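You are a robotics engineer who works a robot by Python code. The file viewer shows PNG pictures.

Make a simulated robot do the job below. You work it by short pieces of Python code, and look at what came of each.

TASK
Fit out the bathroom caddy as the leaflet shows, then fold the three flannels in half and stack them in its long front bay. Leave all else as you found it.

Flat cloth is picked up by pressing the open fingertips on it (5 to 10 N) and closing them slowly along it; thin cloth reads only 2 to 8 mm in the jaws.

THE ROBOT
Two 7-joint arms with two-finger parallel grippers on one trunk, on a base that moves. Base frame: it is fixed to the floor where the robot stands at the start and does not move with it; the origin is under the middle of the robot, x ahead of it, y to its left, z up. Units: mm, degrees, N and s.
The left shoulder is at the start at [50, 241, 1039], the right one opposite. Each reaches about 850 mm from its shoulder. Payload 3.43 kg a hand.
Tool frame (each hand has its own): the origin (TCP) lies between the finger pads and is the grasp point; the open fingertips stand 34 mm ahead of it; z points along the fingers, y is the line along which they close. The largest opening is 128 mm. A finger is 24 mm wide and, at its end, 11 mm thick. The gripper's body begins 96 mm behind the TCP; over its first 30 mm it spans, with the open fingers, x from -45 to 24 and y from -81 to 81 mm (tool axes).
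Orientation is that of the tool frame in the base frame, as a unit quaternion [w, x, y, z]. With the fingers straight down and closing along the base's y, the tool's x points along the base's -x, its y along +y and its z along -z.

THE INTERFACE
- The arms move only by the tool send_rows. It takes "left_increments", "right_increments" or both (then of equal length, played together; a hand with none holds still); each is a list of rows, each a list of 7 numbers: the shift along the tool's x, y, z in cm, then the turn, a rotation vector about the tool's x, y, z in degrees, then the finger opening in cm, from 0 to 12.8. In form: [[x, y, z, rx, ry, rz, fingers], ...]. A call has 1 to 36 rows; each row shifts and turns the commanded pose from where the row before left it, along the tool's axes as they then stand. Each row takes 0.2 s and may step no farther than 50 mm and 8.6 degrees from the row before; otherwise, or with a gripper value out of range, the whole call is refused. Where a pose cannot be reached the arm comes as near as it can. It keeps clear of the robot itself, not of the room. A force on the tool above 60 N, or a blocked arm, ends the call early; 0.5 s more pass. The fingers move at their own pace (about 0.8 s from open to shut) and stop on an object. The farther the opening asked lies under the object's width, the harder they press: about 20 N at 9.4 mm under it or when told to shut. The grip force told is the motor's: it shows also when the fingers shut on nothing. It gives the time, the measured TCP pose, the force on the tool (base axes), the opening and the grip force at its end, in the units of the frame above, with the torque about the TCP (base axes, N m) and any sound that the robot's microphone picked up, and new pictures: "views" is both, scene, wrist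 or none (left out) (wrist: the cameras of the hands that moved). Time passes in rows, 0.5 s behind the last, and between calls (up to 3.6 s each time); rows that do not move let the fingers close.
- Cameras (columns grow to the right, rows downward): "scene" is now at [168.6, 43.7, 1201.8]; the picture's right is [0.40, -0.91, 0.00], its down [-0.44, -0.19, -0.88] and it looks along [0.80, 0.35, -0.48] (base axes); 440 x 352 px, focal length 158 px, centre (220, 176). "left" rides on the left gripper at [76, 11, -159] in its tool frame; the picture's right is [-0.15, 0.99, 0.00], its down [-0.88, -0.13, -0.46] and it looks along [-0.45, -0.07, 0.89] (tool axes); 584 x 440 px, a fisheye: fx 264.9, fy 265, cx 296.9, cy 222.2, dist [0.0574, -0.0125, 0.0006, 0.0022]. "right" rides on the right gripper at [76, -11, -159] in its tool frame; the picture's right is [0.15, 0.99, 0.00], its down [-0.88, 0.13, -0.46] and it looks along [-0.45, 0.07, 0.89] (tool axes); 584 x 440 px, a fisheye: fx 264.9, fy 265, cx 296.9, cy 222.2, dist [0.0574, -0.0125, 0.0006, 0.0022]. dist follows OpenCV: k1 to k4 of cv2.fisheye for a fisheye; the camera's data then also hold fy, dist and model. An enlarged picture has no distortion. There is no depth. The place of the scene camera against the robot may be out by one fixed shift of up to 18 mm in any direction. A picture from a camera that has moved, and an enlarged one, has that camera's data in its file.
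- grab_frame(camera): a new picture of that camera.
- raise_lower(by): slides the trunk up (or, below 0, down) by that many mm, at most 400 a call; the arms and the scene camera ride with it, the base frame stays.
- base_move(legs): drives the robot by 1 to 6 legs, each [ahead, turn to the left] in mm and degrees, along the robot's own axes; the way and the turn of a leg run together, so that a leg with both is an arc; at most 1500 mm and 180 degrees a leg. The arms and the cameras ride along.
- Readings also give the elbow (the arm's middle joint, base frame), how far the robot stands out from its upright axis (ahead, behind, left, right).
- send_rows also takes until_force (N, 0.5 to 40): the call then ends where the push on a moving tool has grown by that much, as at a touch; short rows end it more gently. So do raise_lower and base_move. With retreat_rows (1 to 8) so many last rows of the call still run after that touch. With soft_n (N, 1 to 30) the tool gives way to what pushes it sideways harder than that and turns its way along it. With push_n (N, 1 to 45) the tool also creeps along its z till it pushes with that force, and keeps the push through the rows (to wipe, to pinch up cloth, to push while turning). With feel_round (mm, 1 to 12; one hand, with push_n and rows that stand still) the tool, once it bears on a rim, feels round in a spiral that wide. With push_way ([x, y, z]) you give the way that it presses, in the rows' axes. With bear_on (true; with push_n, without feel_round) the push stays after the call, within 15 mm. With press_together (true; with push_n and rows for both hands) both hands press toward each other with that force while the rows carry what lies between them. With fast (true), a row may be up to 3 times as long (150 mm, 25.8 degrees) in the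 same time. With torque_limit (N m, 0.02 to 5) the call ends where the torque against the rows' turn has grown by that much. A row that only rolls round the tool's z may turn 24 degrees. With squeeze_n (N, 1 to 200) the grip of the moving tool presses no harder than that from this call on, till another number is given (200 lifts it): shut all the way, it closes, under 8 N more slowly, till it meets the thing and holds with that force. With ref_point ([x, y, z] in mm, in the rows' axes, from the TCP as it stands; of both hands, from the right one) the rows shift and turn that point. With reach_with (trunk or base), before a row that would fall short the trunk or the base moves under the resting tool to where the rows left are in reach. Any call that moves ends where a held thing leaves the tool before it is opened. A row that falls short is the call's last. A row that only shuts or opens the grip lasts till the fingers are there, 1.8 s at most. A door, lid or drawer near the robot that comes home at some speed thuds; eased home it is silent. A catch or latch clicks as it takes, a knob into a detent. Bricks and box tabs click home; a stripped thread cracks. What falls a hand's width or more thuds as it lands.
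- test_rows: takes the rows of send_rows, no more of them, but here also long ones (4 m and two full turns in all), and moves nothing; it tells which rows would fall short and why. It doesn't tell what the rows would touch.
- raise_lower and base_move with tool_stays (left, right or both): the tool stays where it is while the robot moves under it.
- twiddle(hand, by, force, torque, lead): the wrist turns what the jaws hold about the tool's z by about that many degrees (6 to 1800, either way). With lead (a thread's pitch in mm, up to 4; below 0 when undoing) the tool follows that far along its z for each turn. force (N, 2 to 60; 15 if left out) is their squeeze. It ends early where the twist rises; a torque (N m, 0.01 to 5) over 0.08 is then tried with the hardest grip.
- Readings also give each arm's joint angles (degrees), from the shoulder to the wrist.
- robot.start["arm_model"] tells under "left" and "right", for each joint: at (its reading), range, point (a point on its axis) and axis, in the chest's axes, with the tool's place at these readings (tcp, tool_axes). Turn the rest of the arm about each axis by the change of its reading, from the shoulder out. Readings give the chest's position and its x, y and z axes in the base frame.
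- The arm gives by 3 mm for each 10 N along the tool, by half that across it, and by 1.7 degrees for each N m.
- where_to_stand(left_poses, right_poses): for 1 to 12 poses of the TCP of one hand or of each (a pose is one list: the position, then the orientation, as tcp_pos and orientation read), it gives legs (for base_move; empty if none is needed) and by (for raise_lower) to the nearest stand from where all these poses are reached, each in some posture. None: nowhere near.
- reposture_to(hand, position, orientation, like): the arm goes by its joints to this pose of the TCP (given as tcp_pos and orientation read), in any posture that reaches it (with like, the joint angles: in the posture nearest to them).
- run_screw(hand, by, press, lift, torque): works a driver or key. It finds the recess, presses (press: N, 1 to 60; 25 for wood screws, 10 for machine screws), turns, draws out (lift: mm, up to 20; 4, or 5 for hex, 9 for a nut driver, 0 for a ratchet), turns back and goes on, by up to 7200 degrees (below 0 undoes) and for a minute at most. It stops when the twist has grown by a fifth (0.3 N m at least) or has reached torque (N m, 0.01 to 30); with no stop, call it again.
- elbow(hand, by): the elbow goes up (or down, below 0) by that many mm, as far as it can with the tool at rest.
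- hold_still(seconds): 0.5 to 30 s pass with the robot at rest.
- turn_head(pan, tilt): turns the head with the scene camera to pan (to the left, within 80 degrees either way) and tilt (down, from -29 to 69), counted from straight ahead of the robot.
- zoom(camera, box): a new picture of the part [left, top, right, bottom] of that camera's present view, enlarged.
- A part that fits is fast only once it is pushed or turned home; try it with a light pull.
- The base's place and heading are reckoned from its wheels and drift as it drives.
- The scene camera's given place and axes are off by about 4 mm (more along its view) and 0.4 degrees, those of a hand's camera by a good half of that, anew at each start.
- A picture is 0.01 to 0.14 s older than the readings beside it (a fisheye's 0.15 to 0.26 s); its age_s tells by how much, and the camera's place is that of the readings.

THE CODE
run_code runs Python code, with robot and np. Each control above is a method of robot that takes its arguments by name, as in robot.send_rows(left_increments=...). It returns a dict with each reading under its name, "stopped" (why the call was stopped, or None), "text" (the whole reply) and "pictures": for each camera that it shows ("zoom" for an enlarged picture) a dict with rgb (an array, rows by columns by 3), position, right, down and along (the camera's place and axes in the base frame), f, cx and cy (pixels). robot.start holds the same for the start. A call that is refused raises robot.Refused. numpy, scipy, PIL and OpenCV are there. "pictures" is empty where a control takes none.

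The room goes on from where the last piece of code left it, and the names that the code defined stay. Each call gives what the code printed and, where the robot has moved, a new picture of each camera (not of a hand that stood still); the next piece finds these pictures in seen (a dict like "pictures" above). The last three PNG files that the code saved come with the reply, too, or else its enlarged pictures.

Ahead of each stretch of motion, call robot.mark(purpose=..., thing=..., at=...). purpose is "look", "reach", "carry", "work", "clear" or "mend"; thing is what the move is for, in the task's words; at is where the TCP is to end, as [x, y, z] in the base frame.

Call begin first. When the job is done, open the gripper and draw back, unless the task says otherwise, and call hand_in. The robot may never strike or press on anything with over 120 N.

Request:
begin()

```text
The code runs in /workdir/runs/start0.
clock: 0.0
left_tcp_pos: [366.4, 314.3, 1026.6]
left_orientation: [0.0, 0.0, 1.0, -0.001]
left_force: [0.0, 0.0, 0.0]
left_ft_torque: [0.0, 0.0, 0.0]
left_grip_width: 128.0
left_finger_force: 0.1
left_joint angles: [-11.1, 131.4, 31.2, 107.1, -46.8, 90.9, -146.8]
left_elbow: [108.0, 467.0, 1244.0]
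right_tcp_pos: [372.4, -13.6, 982.4]
right_orientation: [0.0, 0.0, 1.0, -0.001]
right_force: [0.0, 0.0, 0.0]
right_ft_torque: [0.0, 0.0, 0.0]
right_grip_width: 128.0
right_finger_force: 0.0
right_joint angles: [112.3, 15.4, -82.1, 97.1, -66.6, 100.5, -94.7]
right_elbow: [330.0, -304.0, 1156.0]
trunk travel left (down, up): [-210.0, 191.0]
robot x, y, heading: [1.5, 0.6, -0.1]
stands out: [420.0, 280.0, 540.0, 360.0]
chest position: [-0.0, -0.0, 1038.5]
chest axes: [[1.0, 0.0, 0.0], [0.0, 1.0, 0.0], [0.0, 0.0, 1.0]]
head pan, tilt: [23.8, 28.6]
at 0 s; pictures: scene, right, left
```

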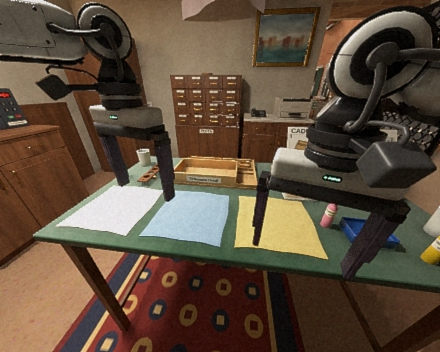

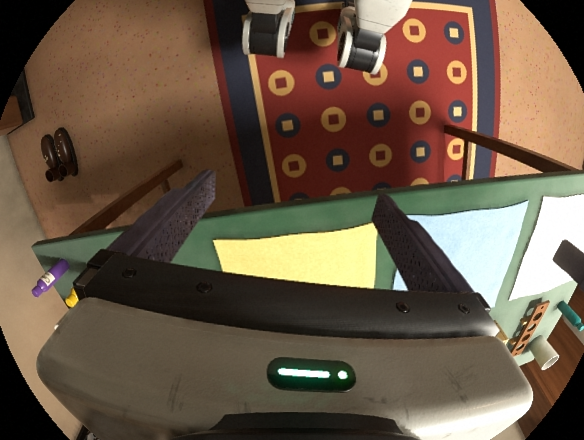

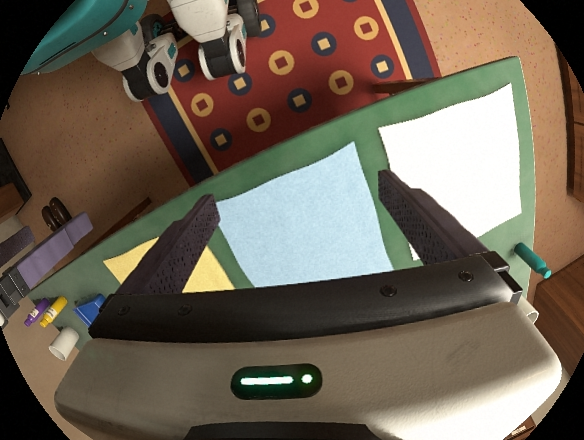

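```python
print(robot.start.keys())
for k,v in robot.start['pictures'].items():
    print(k, {a:b for a,b in v.items() if a!='rgb'})
from PIL import Image
z=robot.zoom(camera='scene', box=[120,130,290,210])
print(z.keys()); print(z['text'])
z2=robot.zoom(camera='scene', box=[270,110,350,210])
z3=robot.zoom(camera='scene', box=[300,180,440,290])
```

```text
dict_keys(['stopped', 'text', 'clock', 'left_tcp_pos', 'left_orientation', 'left_force', 'left_ft_torque', 'left_grip_width', 'left_finger_force', 'left_joint angles', 'left_elbow', 'right_tcp_pos', 'right_orientation', 'right_force', 'right_ft_torque', 'right_grip_width', 'right_finger_force', 'right_joint angles', 'right_elbow', 'trunk travel left (down, up)', 'robot x, y, heading', 'stands out', 'chest position', 'chest axes', 'head pan, tilt', 'pictures', 'arm_model'])
scene {'position': array([ 168.6,   43.7, 1201.8]), 'right': array([ 0.4043, -0.9146,  0.    ]), 'down': array([-0.4385, -0.1938, -0.8776]), 'along': array([ 0.8027,  0.3548, -0.4794]), 'f': 157.8, 'cx': 220.0, 'cy': 176.0, 'age_s': 0.031}
right {'position': array([ 297.1,  -24.8, 1141.5]), 'right': array([-1.469e-01,  9.892e-01, -1.000e-04]), 'down': array([0.8808, 0.1309, 0.4551]), 'along': array([ 0.4502,  0.0668, -0.8904]), 'f': 264.9, 'cx': 296.9, 'cy': 222.2, 'fy': 265.0, 'dist': array([ 0.0574, -0.0125,  0.0006,  0.0022]), 'model': 'fisheye', 'age_s': 0.196}
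left {'position': array([ 290.2,  325.4, 1184.9]), 'right': array([1.466e-01, 9.892e-01, 5.000e-04]), 'down': array([ 0.8804, -0.1307,  0.4557]), 'along': array([ 0.4509, -0.0664, -0.8901]), 'f': 264.9, 'cx': 296.9, 'cy': 222.2, 'fy': 265.0, 'dist': array([ 0.0574, -0.0125,  0.0006,  0.0022]), 'model': 'fisheye', 'age_s': 0.183}
dict_keys(['stopped', 'text', '2.59 times; it has an f, cx and cy of its own', 'pictures'])
2.59 times; it has an f, cx and cy of its own
at 0 s; pictures: 002_zoom.png, 003_zoom.png, 004_zoom.png
```

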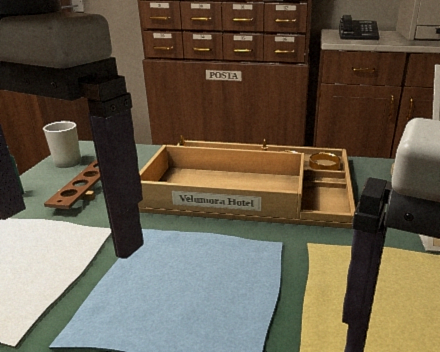

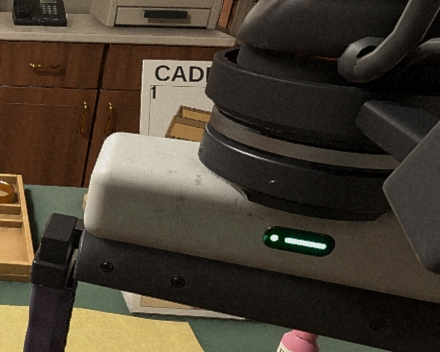

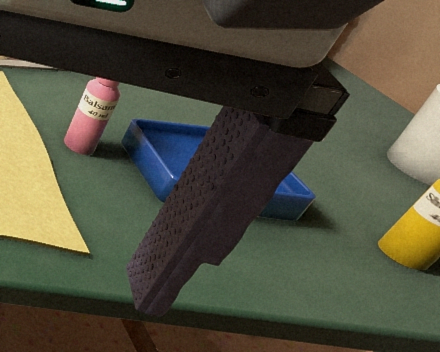

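```python
import cv2, os
from scipy.spatial.transform import Rotation as Rot, Slerp
from PIL import Image, ImageDraw
np.set_printoptions(precision=1, suppress=True, linewidth=160)
def ray(p,u,v):
    if p.get('model')=='fisheye':
        K=np.array([[p['f'],0,p['cx']],[0,p['fy'],p['cy']],[0,0,1.]])
        xd=(u-p['cx'])/p['f']; yd=(v-p['cy'])/p['fy']
        rd=np.hypot(xd,yd); th=rd; k=p['dist']
        for _ in range(20):
            f=th*(1+k[0]*th**2+k[1]*th**4+k[2]*th**6+k[3]*th**8)-rd
            df=1+3*k[0]*th**2+5*k[1]*th**4+7*k[2]*th**6+9*k[3]*th**8
            th-=f/df
        s=np.sin(th)/max(rd,1e-9)
        d=np.array([xd*s,yd*s,np.cos(th)])
    else:
        d=np.array([(u-p['cx'])/p['f'],(v-p['cy'])/p.get('fy',p['f']),1.])
    w=d[0]*np.array(p['right'])+d[1]*np.array(p['down'])+d[2]*np.array(p['along'])
    return np.array(p['position'],float), w/np.linalg.norm(w)
def proj(p,X):
    d=np.array(X,float)-np.array(p['position'])
    x,y,z=d@np.array(p['right']),d@np.array(p['down']),d@np.array(p['along'])
    if p.get('model')=='fisheye':
        r=np.hypot(x,y); th=np.arctan2(r,z); k=p['dist']
        rd=th*(1+k[0]*th**2+k[1]*th**4+k[2]*th**6+k[3]*th**8)
        return np.array([p['cx']+p['f']*rd*x/max(r,1e-9),p['cy']+p['fy']*rd*y/max(r,1e-9)])
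    return np.array([p['cx']+p['f']*x/z,p['cy']+p.get('fy',p['f'])*y/z])
def onz(p,u,v,z):
    o,d=ray(p,u,v); return o+d*(z-o[2])/d[2]
def tri(obs):
    A=np.zeros((3,3));b=np.zeros(3);rs=[]
    for p,u,v in obs:
        o,d=ray(p,u,v); M=np.eye(3)-np.outer(d,d); A+=M;b+=M@o;rs.append((o,M))
    X=np.linalg.solve(A,b)
    return X,np.array([np.linalg.norm(M@(X-o)) for o,M in rs])
def save(p,name,s=2,box=None):
    im=Image.fromarray(np.asarray(p['rgb']).astype(np.uint8))
    if box: im=im.crop(box)
    im=im.resize((int(im.width*s),int(im.height*s)),Image.LANCZOS); im.save(name); return im
S0=robot.start['pictures']
save(S0['scene'],'a.png',3); save(S0['left'],'b.png',2); save(S0['right'],'c.png',2)
print(robot.start['arm_model'])
```

```text
{'left': {'at': [-11.1, 131.43, 31.21, 107.11, -46.77, 90.88, -146.77], 'range': [[-66.0, 170.0], [-23.0, 147.0], [-147.0, 147.0], [2.0, 144.0], [-164.0, 164.0], [-115.0, 115.0], [-172.0, 172.0]], 'point': [[50.0, 176.8, 0.0], [50.0, 241.2, 0.0], [61.8, 310.9, 60.4], [107.8, 466.7, 205.6], [195.9, 426.4, 220.8], [366.4, 314.5, 224.1], [366.4, 314.5, 169.1]], 'axis': [[0.0, -1.0, 0.0], [0.9813, 0.0, -0.1925], [-0.1274, -0.7498, -0.6493], [0.3851, 0.5659, -0.729], [-0.8361, 0.5483, -0.016], [0.5484, 0.8362, -0.0007], [-0.0001, 0.0009, 1.0]], 'slides': [False, False, False, False, False, False, False], 'tcp': [366.4, 314.3, -11.9], 'tool_axes': [[-1.0, 0.0005, -0.0001], [0.0005, 1.0, -0.0009], [0.0001, -0.0009, -1.0]]}, 'right': {'at': [112.28, 15.41, -82.07, 97.09, -66.58, 100.5, -94.66], 'range': [[-66.0, 170.0], [-23.0, 147.0], [-147.0, 147.0], [2.0, 144.0], [-164.0, 164.0], [-115.0, 115.0], [-172.0, 172.0]], 'point': [[50.0, -176.7, 0.0], [50.0, -241.1, 0.0], [133.0, -265.9, 34.0], [330.4, -304.4, 117.8], [356.2, -213.2, 143.0],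 [372.5, -13.2, 179.8], [372.4, -13.3, 124.8]], 'axis': [[0.0, -1.0, 0.0], [0.3791, 0.0, -0.9254], [0.8921, -0.2657, 0.3655], [-0.4094, -0.133, 0.9026], [0.0797, 0.9803, 0.1806], [-0.9967, 0.081, 0.0003], [-0.0004, -0.0017, -1.0]], 'slides': [False, False, False, False, False, False, False], 'tcp': [372.4, -13.6, -56.2], 'tool_axes': [[-1.0, -0.0002, 0.0004], [-0.0002, 1.0, -0.0017], [-0.0004, -0.0017, -1.0]]}}
at 0 s; pictures: a.png, b.png, c.png
```

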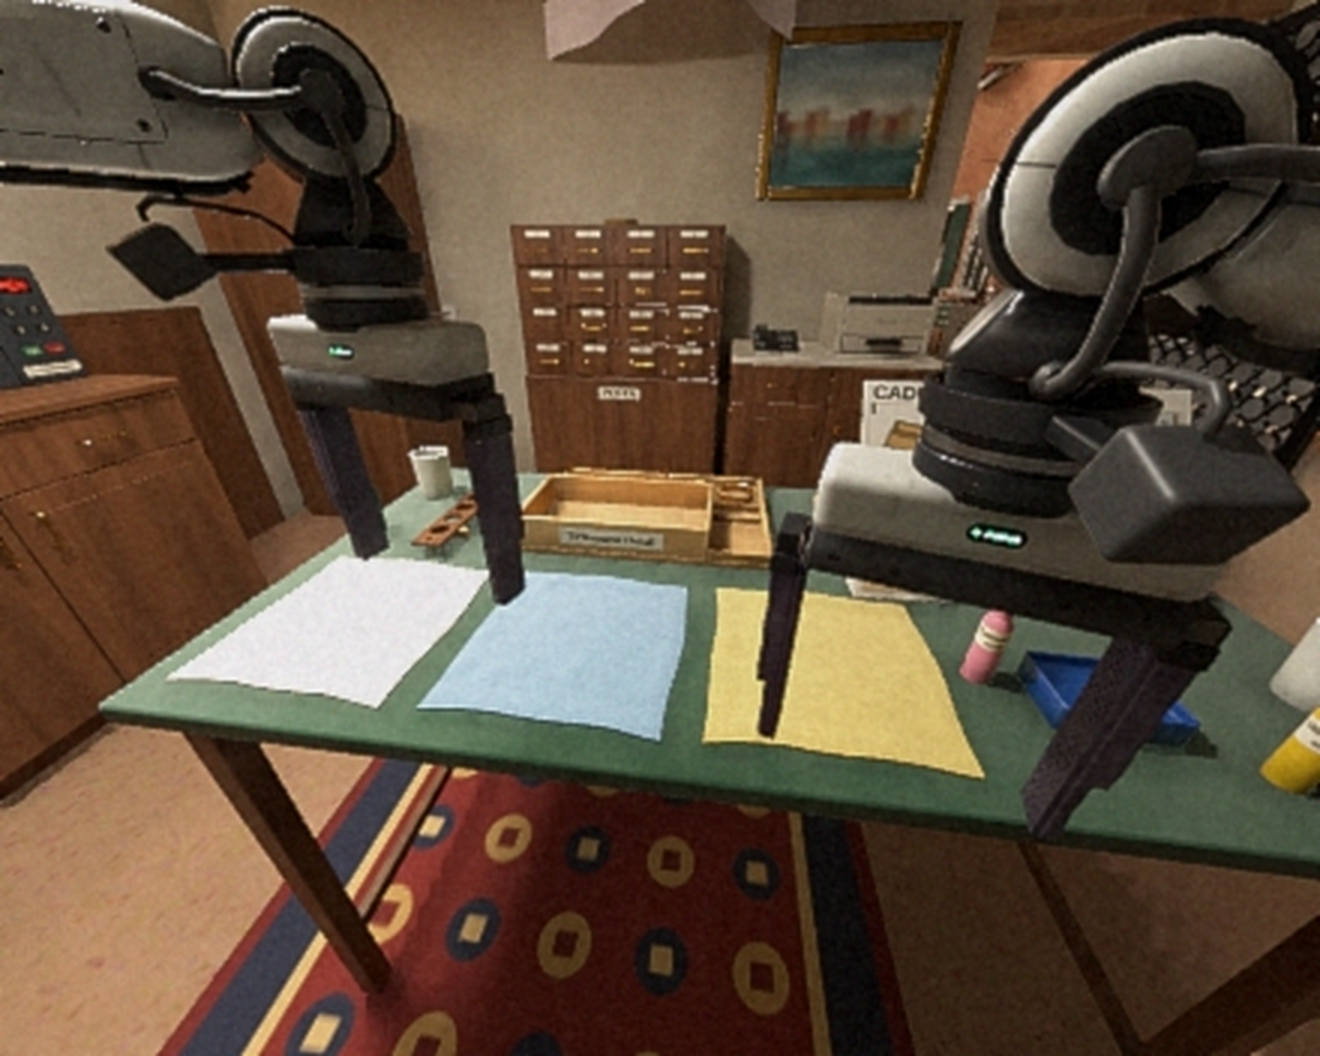

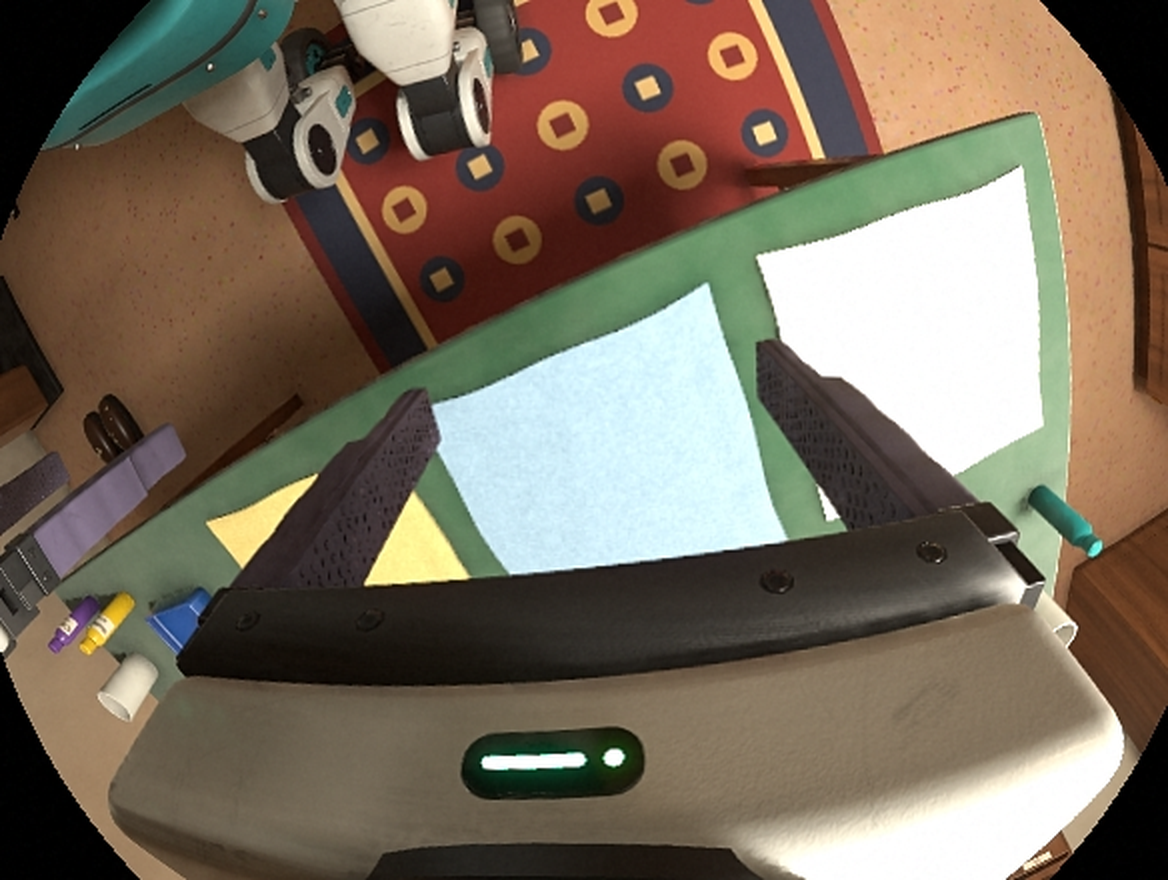

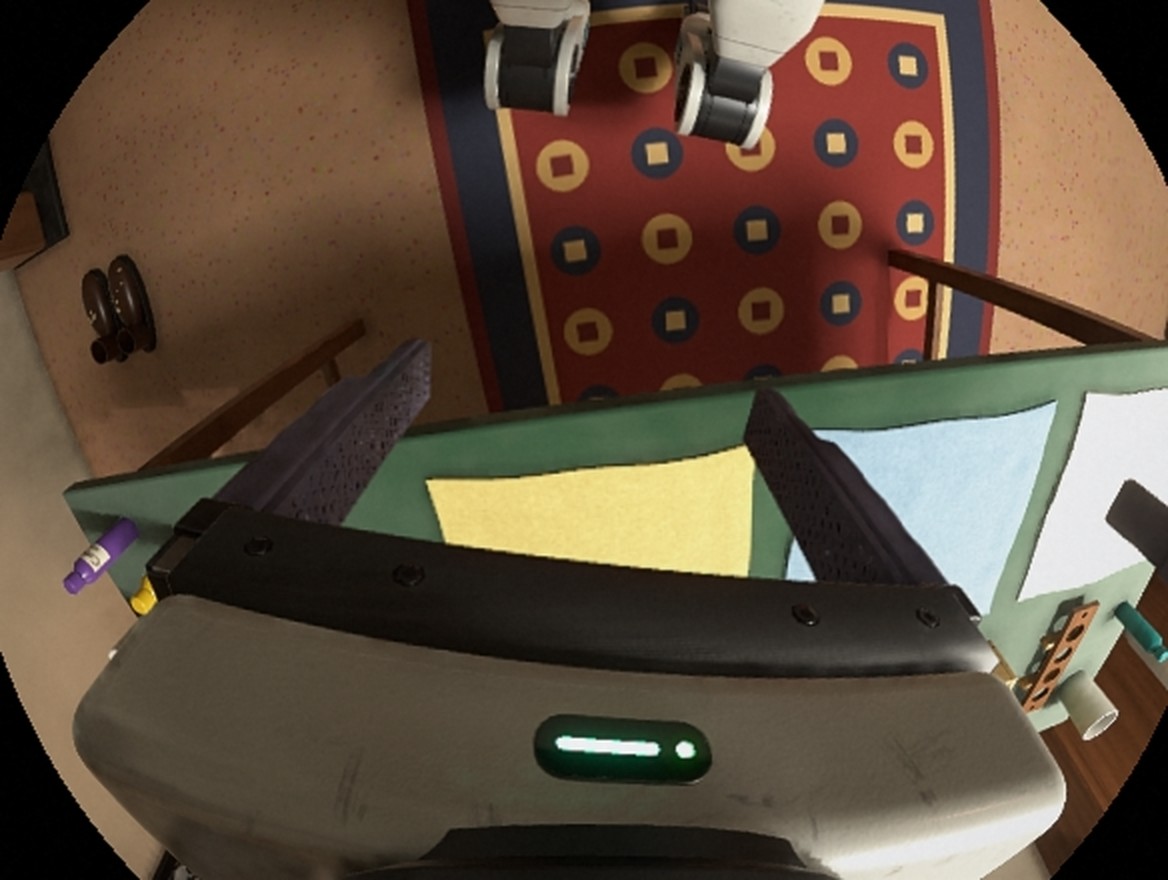

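```python
s,l,r_=S0['scene'],S0['left'],S0['right']
def q(p,u,v,k): return (p,(u+.5)/k-.5,(v+.5)/k-.5)
print(tri([q(s,418,708,3),q(l,708,283,2),q(r_,1056,401,2)]))
print(tri([q(s,378,707,3),q(l,756,255,2),q(r_,1085,393,2)]))
print(tri([q(s,984,777,3),q(l,207,522,2),q(r_,427,480,2)]))
print(tri([q(s,167,680,3),q(l,1022,165,2)]))
print(tri([q(s,101,707,3),q(l,1036,114,2)]))
print(tri([q(l,708,283,2),q(r_,1056,401,2)]))
print(tri([q(l,756,255,2),q(r_,1085,393,2)]))
print(tri([q(l,207,522,2),q(r_,427,480,2)]))
```

```text
(array([367.2, 395.9, 811. ]), array([8.8, 3.3, 7.2]))
(array([351.5, 432.5, 811.3]), array([9.3, 4.3, 7.6]))
(array([ 511.9, -112.9,  814. ]), array([7.1, 4. , 6. ]))
(array([283.8, 647.8, 835. ]), array([1.6, 1.6]))
(array([241.6, 669.3, 830.7]), array([0.3, 0.3]))
(array([366.3, 398.3, 799.9]), array([0.3, 0.3]))
(array([350.4, 436.3, 798.8]), array([1.4, 1.4]))
(array([ 514.8, -121.1,  804.1]), array([1.2, 1.2]))
at 0 s; pictures: none, as the robot has not moved
```

```python
Z=800
def o(p,u,v,k,z=Z): return onz(p,(u+.5)/k-.5,(v+.5)/k-.5,z)
print('table FL',o(l,1036,114,2),o(s,101,707,3)); print('table FR',o(r_,66,490,2))
for n,(u,v) in dict(wFL=(167,680),wFR=(378,707),wBR=(487,570),wBL=(338,557),bFL=(418,708),bFR=(660,740),bBR=(686,587),yFL=(704,742),yFR=(984,777),yBL=(717,589),cadFR=(772,564),cadFL=(523,552),pink=(975,678),cupL=(436,497),rack=(430,550),leaf=(852,598),yel=(1285,780),cupR=(1300,695),tabBL=(440,470)).items(): print(n,o(s,u,v,3))
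print('teal',o(l,1040,497,2),o(r_,1124,610,2),'purple',o(r_,128,528,2),o(l,88,606,2))
robot.zoom(camera='left',box=[0,250,140,380])
robot.zoom(camera='right',box=[470,270,584,385])
robot.zoom(camera='scene',box=[165,145,265,195])
```

```text
table FL [237.1 699.4 800. ] [247.8 720.7 800. ]
table FR [ 610.  -564.7  800. ]
wFL [296.1 703.8 800. ]
wFR [365.3 455.1 800. ]
wBR [614.3 531.4 800. ]
wBL [547.4 775.3 800. ]
bFL [381.3 415.7 800. ]
bFR [448.5 168.5 800. ]
bBR [696.  237.3 800. ]
yFL [463.7 128.5 800. ]
yFR [ 531.8 -114.9  800. ]
yBL [709.4 194.8 800. ]
cadFR [807.2 136.7 800. ]
cadFL [679.3 514.7 800. ]
pink [ 664.6 -122.7  800. ]
cupL [780.9 811.4 800. ]
rack [622.8 658.  800. ]
leaf [765.3  15.6 800. ]
yel [ 637.8 -361.8  800. ]
cupR [ 778.4 -440.1  800. ]
tabBL [894.6 918.8 800. ]
teal [621.1 773.3 800. ] [618.4 777.3 800. ] purple [ 639.5 -471.6  800. ] [ 641.4 -490.7  800. ]
at 0 s; pictures: 005_zoom.png, 006_zoom.png, 007_zoom.png
```

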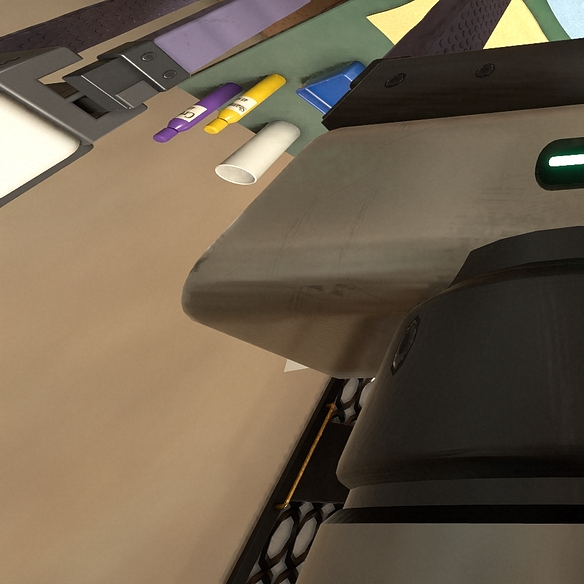

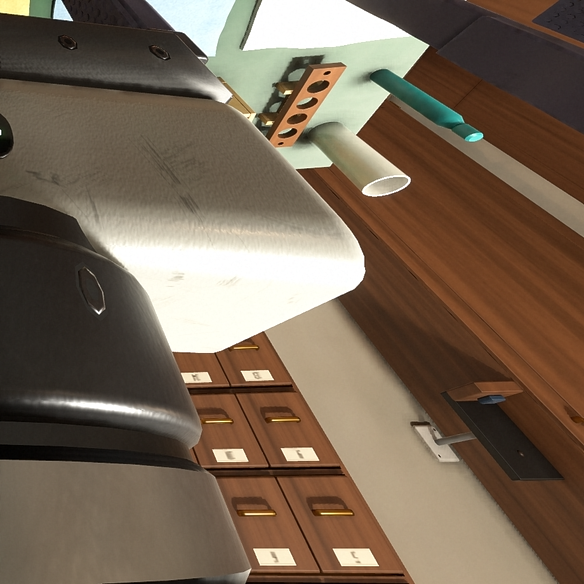

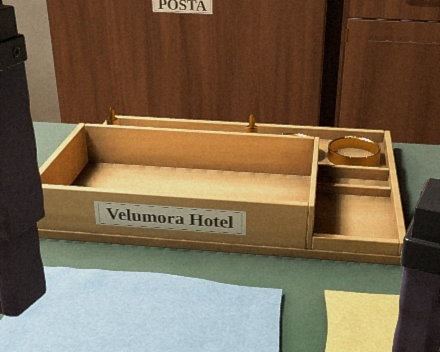

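```python
ST=dict(robot.start)
def upd(r):
    for k,v in r.items():
        if k not in('pictures','text'): ST[k]=v
    return r
def Q2R(qq): return Rot.from_quat([qq[1],qq[2],qq[3],qq[0]])
def R2Q(R): x=R.as_quat(); return [float(x[3]),float(x[0]),float(x[1]),float(x[2])]
def pose(h): return np.array(ST[h+'_tcp_pos'],float),Q2R(ST[h+'_orientation'])
R0=Rot.from_matrix(np.array([[-1,0,0],[0,1,0],[0,0,-1.]]))
def ori(yaw=0,pitch=0,roll=0):
    # yaw about vertical; pitch>0 leans the fingers ahead; roll>0 leans the fingers to the left
    return Rot.from_euler('z',yaw,degrees=True)*Rot.from_euler('y',-pitch,degrees=True)*Rot.from_euler('x',roll,degrees=True)*R0
def dense(start,wps,blend=40):
    # start/wps: (pos,Rot,grip mm). returns dense polyline with rounded corners
    K=[start]+list(wps); P=[np.array(k[0],float) for k in K]
    L=[max(np.linalg.norm(P[i+1]-P[i]),(K[i][1].inv()*K[i+1][1]).magnitude()*180/np.pi*5.8,abs(K[i+1][2]-K[i][2])*.6,1e-3) for i in range(len(K)-1)]
    T=np.r_[0,np.cumsum(L)]; sl=Slerp(T,Rot.concatenate([k[1] for k in K]))
    def lin(t): 
        t=min(max(t,0),T[-1]); return np.array([np.interp(t,T,[p[j] for p in P]) for j in range(3)]),sl(t),np.interp(t,T,[k[2] for k in K])
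    def f(t):
        for i in range(1,len(K)-1):
            b=min(blend,L[i-1]*.5,L[i]*.5)
            if b>0 and abs(t-T[i])<b:
                a=(t-T[i]+b)/(2*b); A=lin(T[i]-b);B=lin(T[i]);C=lin(T[i]+b)
                pos=(1-a)**2*A[0]+2*a*(1-a)*B[0]+a*a*C[0]
                r1=Slerp([0,1],Rot.concatenate([A[1],B[1]]))(a); r2=Slerp([0,1],Rot.concatenate([B[1],C[1]]))(a)
                return pos,Slerp([0,1],Rot.concatenate([r1,r2]))(a),(1-a)**2*A[2]+2*a*(1-a)*B[2]+a*a*C[2]
        return lin(t)
    return f,T[-1]
def prof(n):
    w=np.ones(n)
    if n>=6: w[0]=.45;w[1]=.8;w[-1]=.3;w[-2]=.65
    elif n>=3: w[0]=.7;w[-1]=.5
    return np.cumsum(w)/w.sum(), w.max()/w.sum()
def nrows(L,step):
    n=1
    while prof(n)[1]*L>step: n+=1
    return n
def torows(start,poses):
    p,R=start[0],start[1]; rows=[]
    for p2,R2,g in poses:
        rows.append([float(x) for x in np.r_[R.inv().apply(p2-p)/10,(R.inv()*R2).as_rotvec(degrees=True),min(max(g,0),128)/10]]); p,R=p2,R2
    return rows
G={'left':128.,'right':128.}
def plan(left=None,right=None,step=42,blend=40,n=None,start=None):
    fs={}
    for h,w in(('left',left),('right',right)):
        if w is not None:
            s0=start[h] if start else (*pose(h),G[h]); fs[h]=(s0,)+dense(s0,w,blend)
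    n=n or max(nrows(v[2],step) for v in fs.values())
    return {h+'_increments':torows(v[0],[v[1](a*v[2]) for a in prof(n)[0]]) for h,v in fs.items()}
def show(r,hs=('left','right')):
    print('stopped:',r.get('stopped'),'t',r.get('clock'),'base',r.get('robot x, y, heading'),'chest',r.get('chest position'))
    for h in hs:
        print(h,'tcp',ST[h+'_tcp_pos'],'q',ST[h+'_orientation'],'F',ST[h+'_force'],'Tq',ST[h+'_ft_torque'],'w',ST[h+'_grip_width'],ST[h+'_finger_force'],'J',ST[h+'_joint angles'],'el',ST[h+'_elbow'])
    known=set(robot.start.keys())
    for k,v in r.items():
        if k not in known: print('  *',k,v if v is not True else '')
def send(rows,**kw):
    n=len(next(iter(rows.values())))
    for i in range(0,n,36):
        r=upd(robot.send_rows(**{k:v[i:i+36] for k,v in rows.items()},**kw))
        for k,v in rows.items(): G[k.split('_')[0]]=v[i:i+36][-1][6]*10
        if r['stopped']: break
    show(r,[k.split('_')[0] for k in rows]); return r
def test(rows):
    t=robot.test_rows(**rows); print(t['text']); return t
def mark(p,th,at): robot.mark(purpose=p,thing=th,at=[float(x) for x in at])
rows=plan(right=[([350,-320,1020],ori(0,20),128)])
test(rows)
```

```text
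every row is in reach
at 0 s; pictures: scene
```

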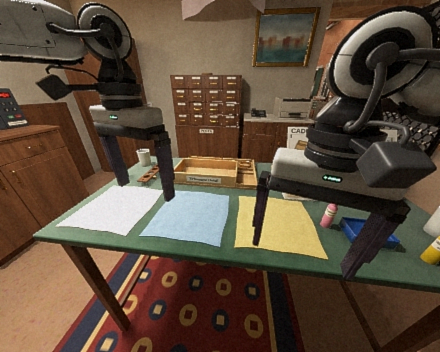

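```python
tgt=[410,-320,1000]
rows=plan(right=[(tgt,ori(0,30),128)])
t=test(rows)
if 'every row' in t['text']:
    mark('look','leaflet',tgt); r=send(rows)
```

```text
every row is in reach
stopped: None t 2.5 base [1.5, 0.6, -0.1] chest [0.1, 0.1, 1039.1]
right tcp [410.0, -320.2, 1000.1] q [0.258, 0.001, 0.966, 0.001] F [-1.3, 2.5, -1.6] Tq [-0.19, -0.47, -0.33] w 128.0 0.1 J [111.9, 77.1, -76.4, 127.9, -87.8, 95.6, -129.2] el [130.0, -539.0, 1076.0]
  * right joints allow a turn about the tool's z of [300.0, -40.0]
at 3 s; pictures: scene, right
```

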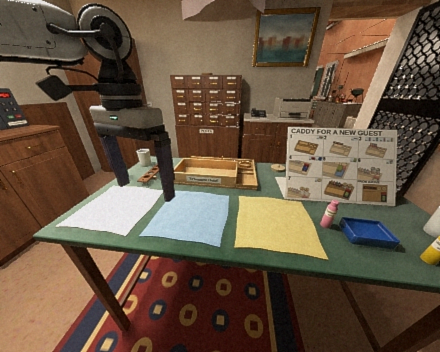

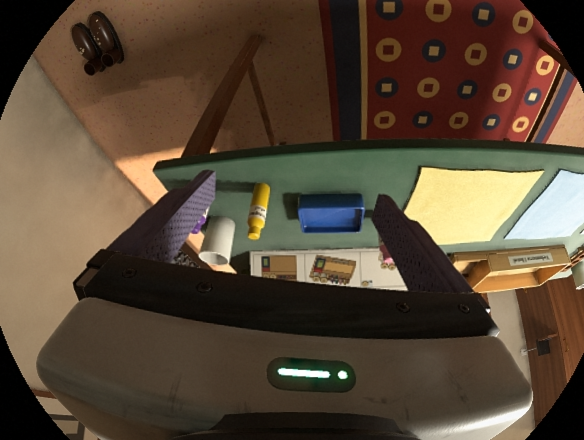

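```python
S1=seen
def zm(cam,box,name=None,s=2):
    p=robot.zoom(camera=cam,box=[float(b) for b in box])['pictures']['zoom']
    if name: save(p,name,s)
    return p
za=zm('scene',[280,120,404,212],'a.png',3)
zb=zm('scene',[284,130,350,185],'b.png',3)
zc=zm('scene',[336,132,402,187],'c.png',3)
```

```text
at 3 s; pictures: a.png, b.png, c.png
```

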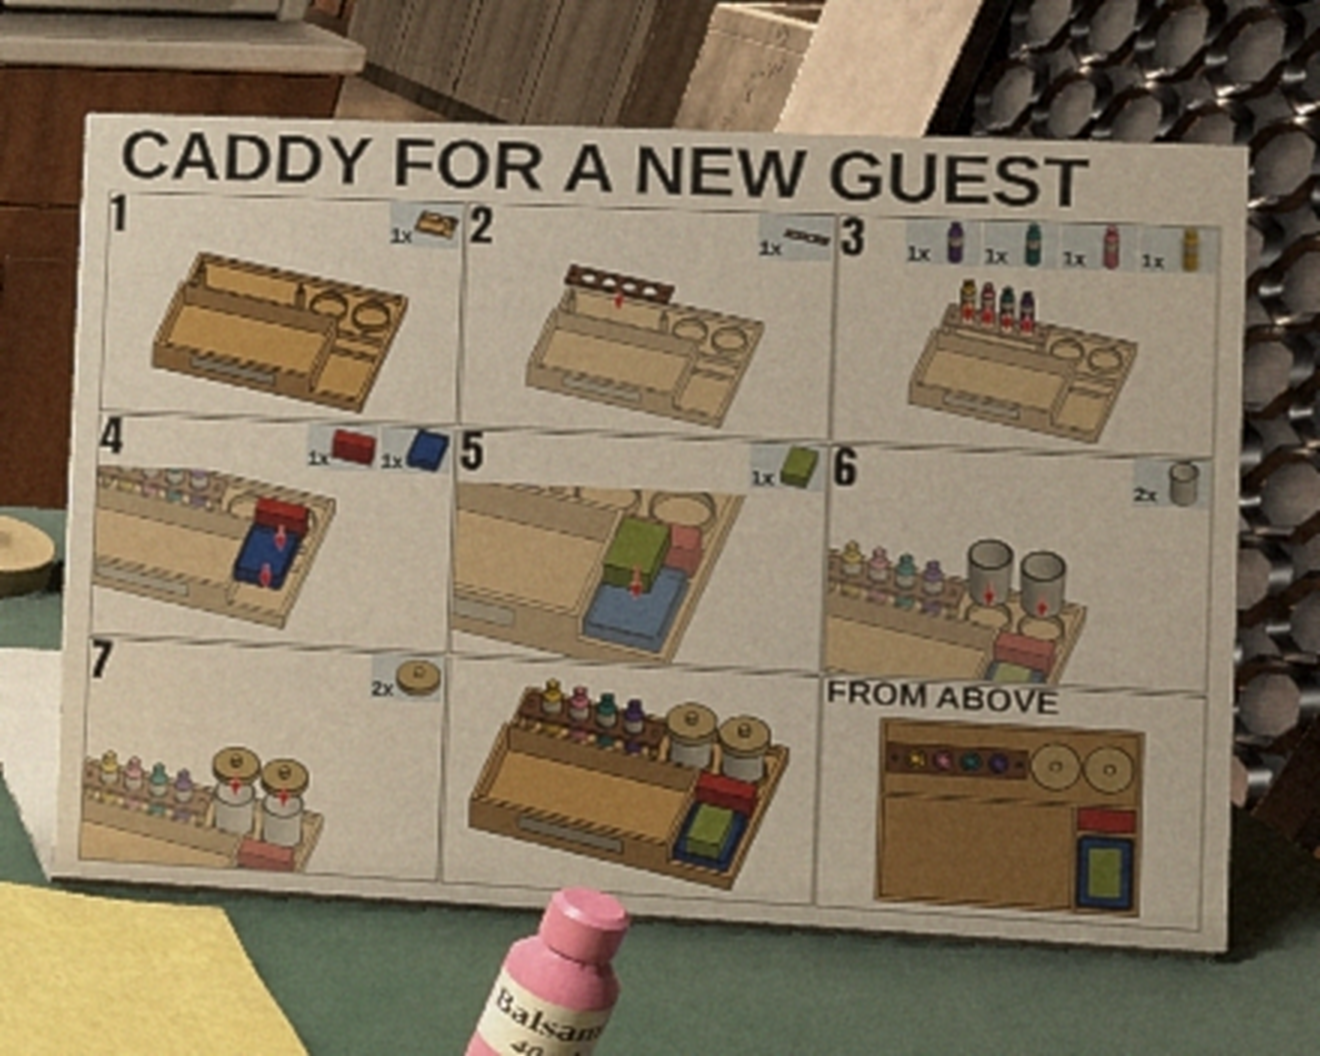

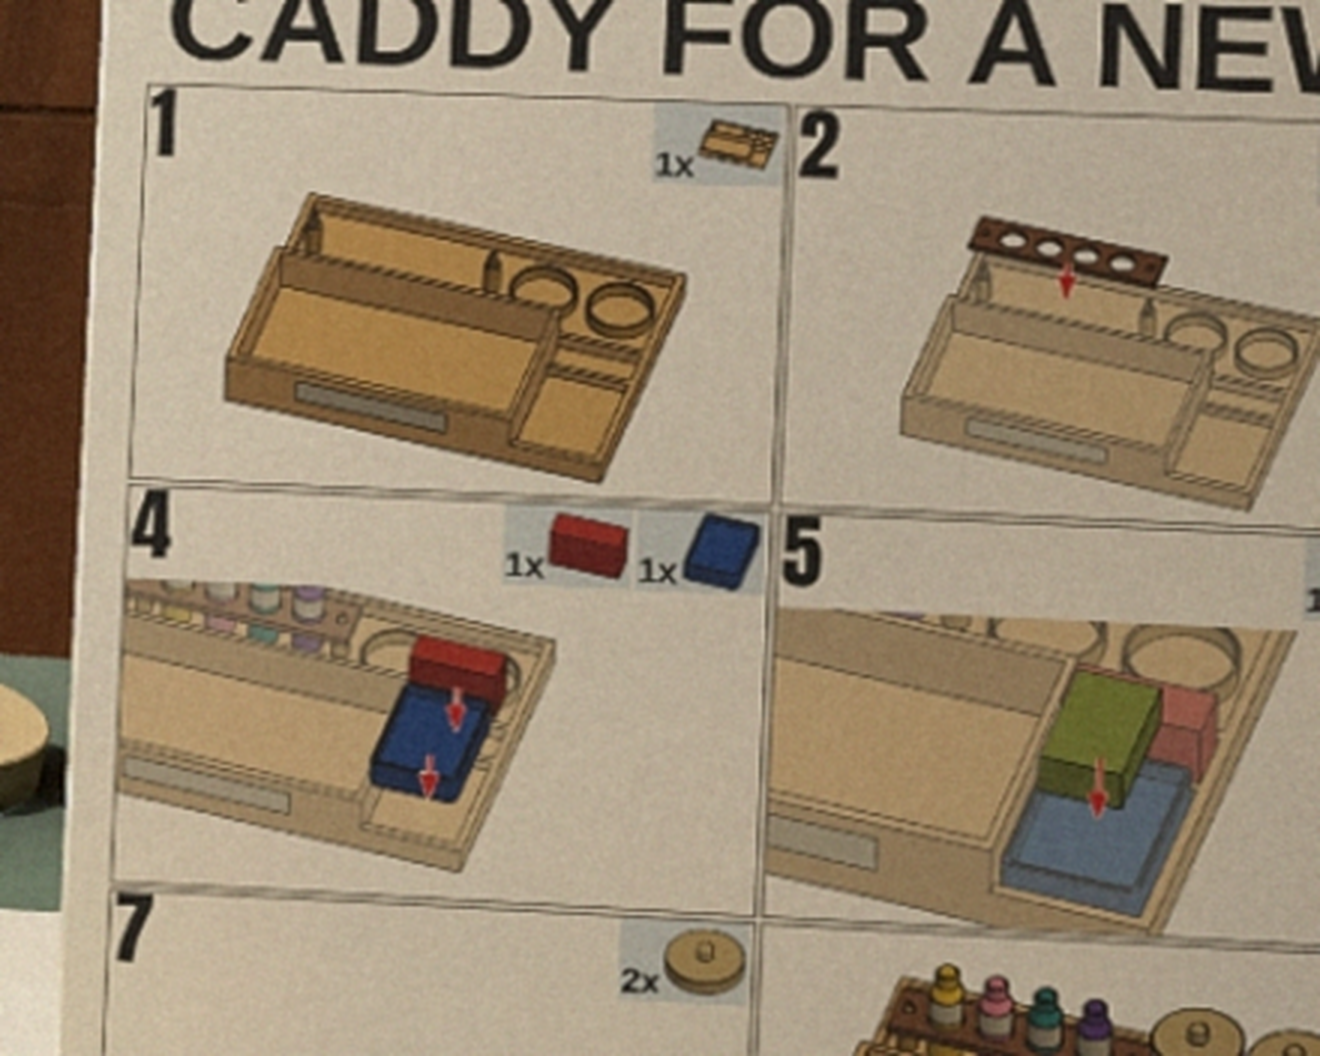

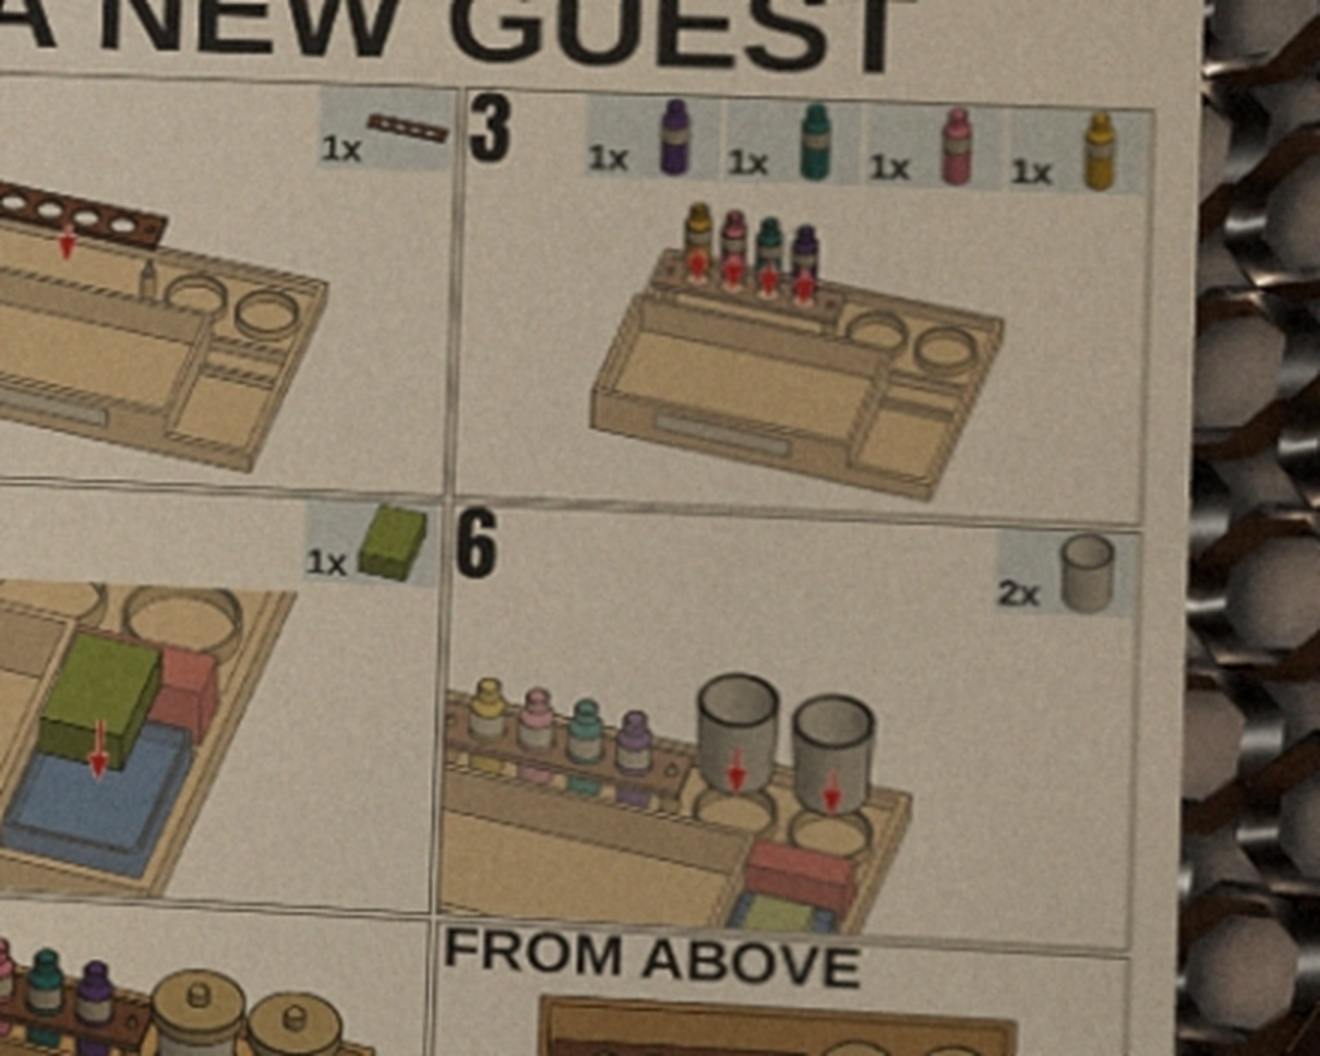

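```python
za=zm('scene',[320,172,398,210],'a.png',3)
zb=zm('scene',[235,140,305,200],'b.png',3)
zc=zm('scene',[118,135,190,195],'c.png',3)
```

```text
at 3 s; pictures: a.png, b.png, c.png
```

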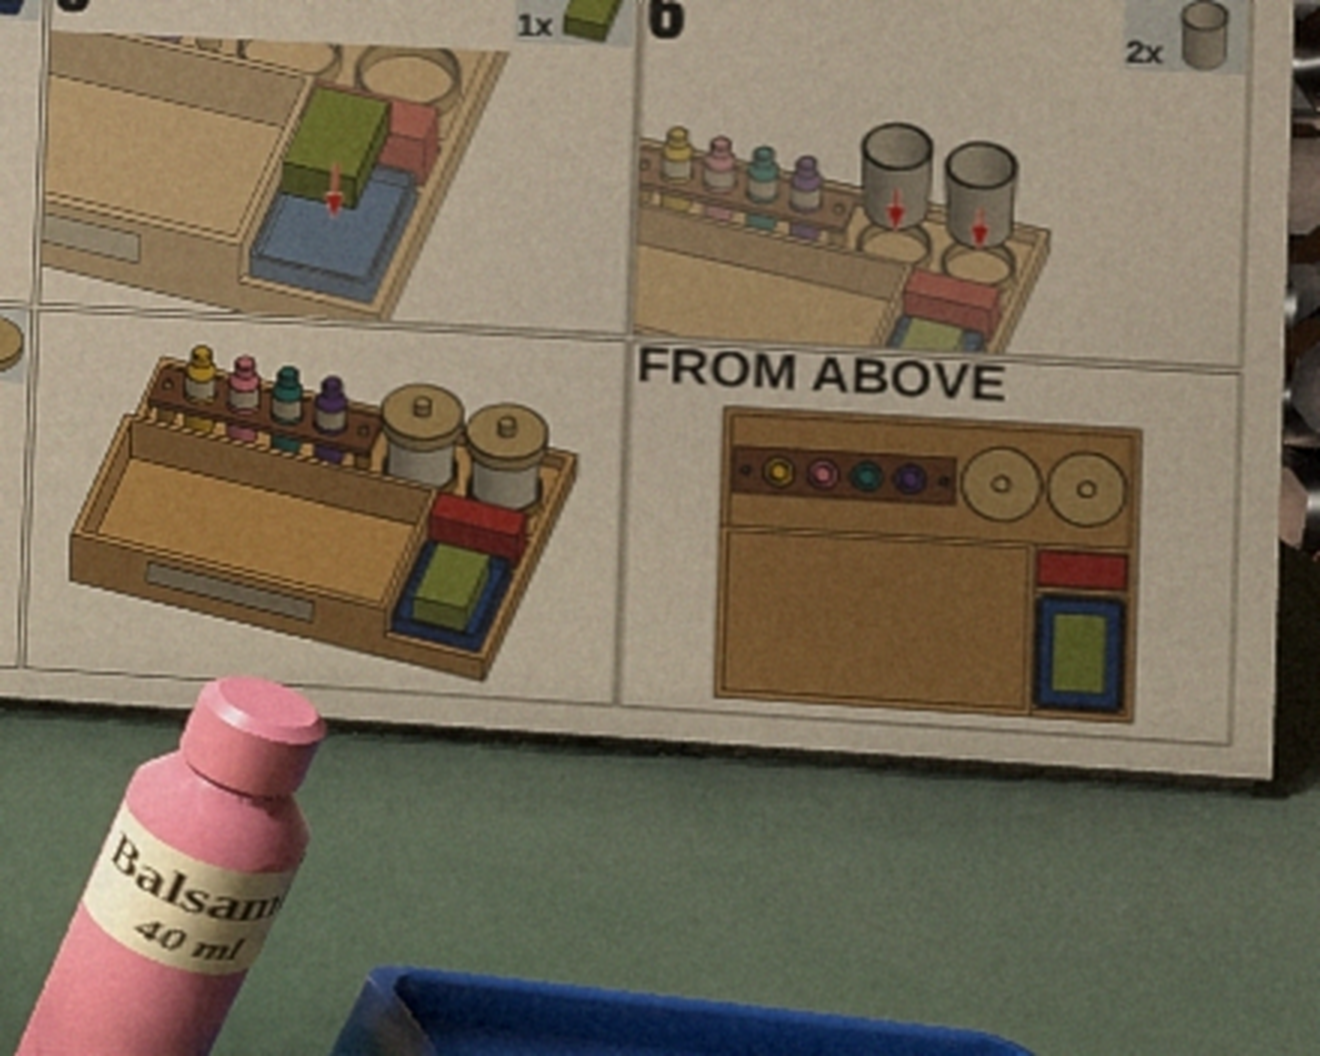

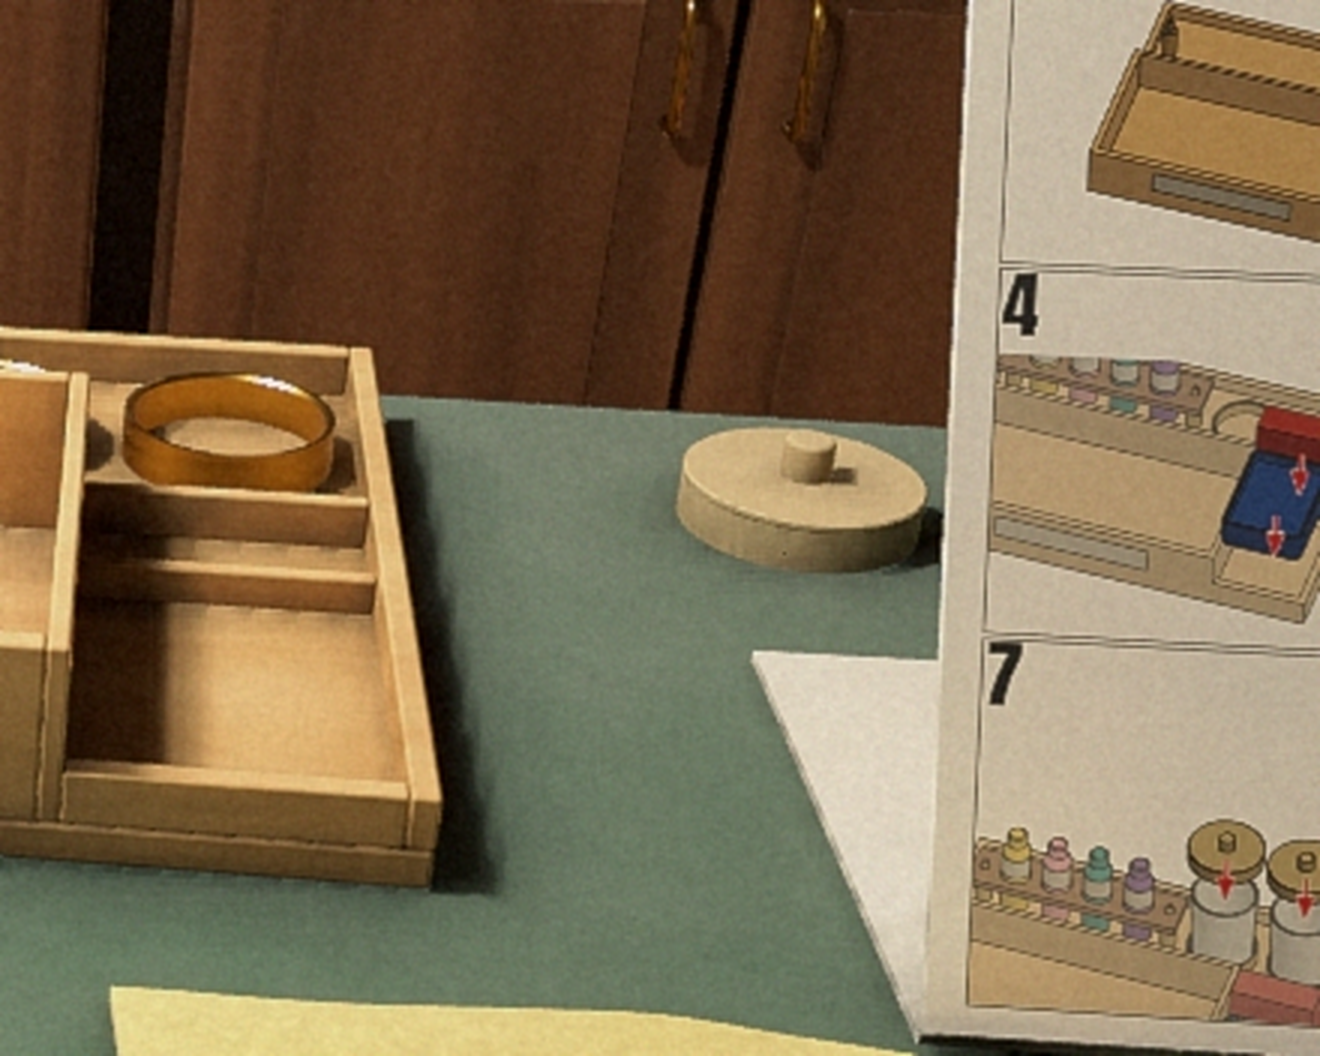

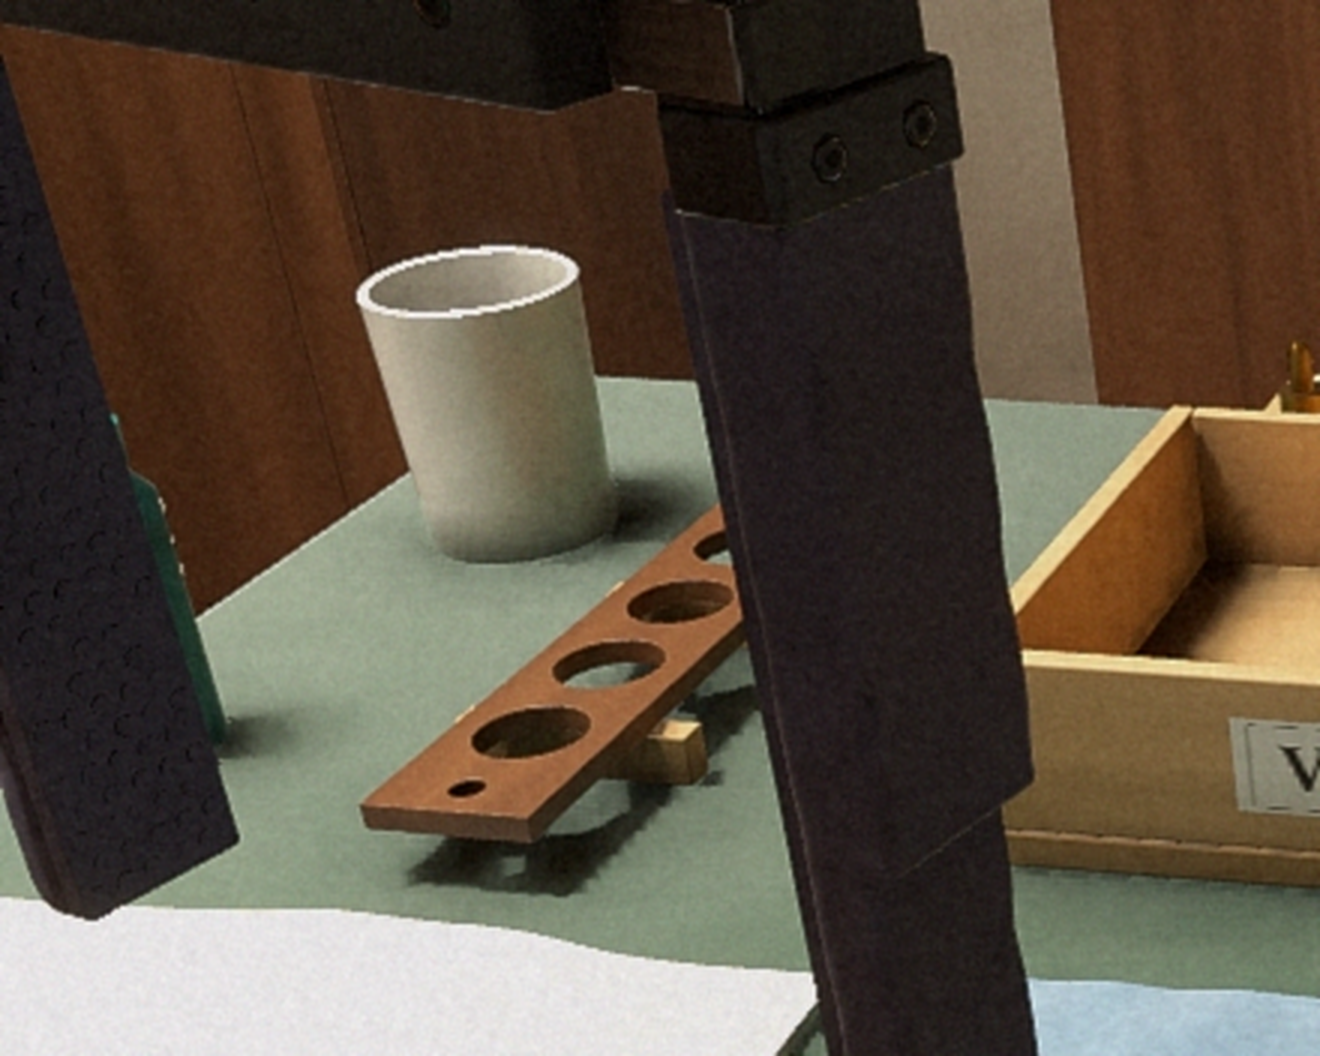

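```python
zc1=zm('scene',[165,145,265,195]); zrack1=zc; zlid1=zb
zr=zm('right',[150,150,400,300],'c.png',2)
mark('look','red box, soap and second lid',ST['right_tcp_pos'])
r=upd(robot.turn_head(pan=-18,tilt=28)); show(r,[])
S2=r['pictures']['scene']; print({a:b for a,b in S2.items() if a!='rgb'})
za=zm('scene',[170,100,370,260],'a.png',3)
```

```text
stopped: None t 4.0 base [1.5, 0.6, -0.1] chest [0.0, 0.0, 1039.1]
{'position': array([ 172.9,  -33.2, 1203.5]), 'right': array([-0.3, -1. ,  0. ]), 'down': array([-0.4,  0.1, -0.9]), 'along': array([ 0.8, -0.3, -0.5]), 'f': 157.8, 'cx': 220.0, 'cy': 176.0, 'age_s': 0.043}
at 4 s; pictures: scene, c.png, a.png
```

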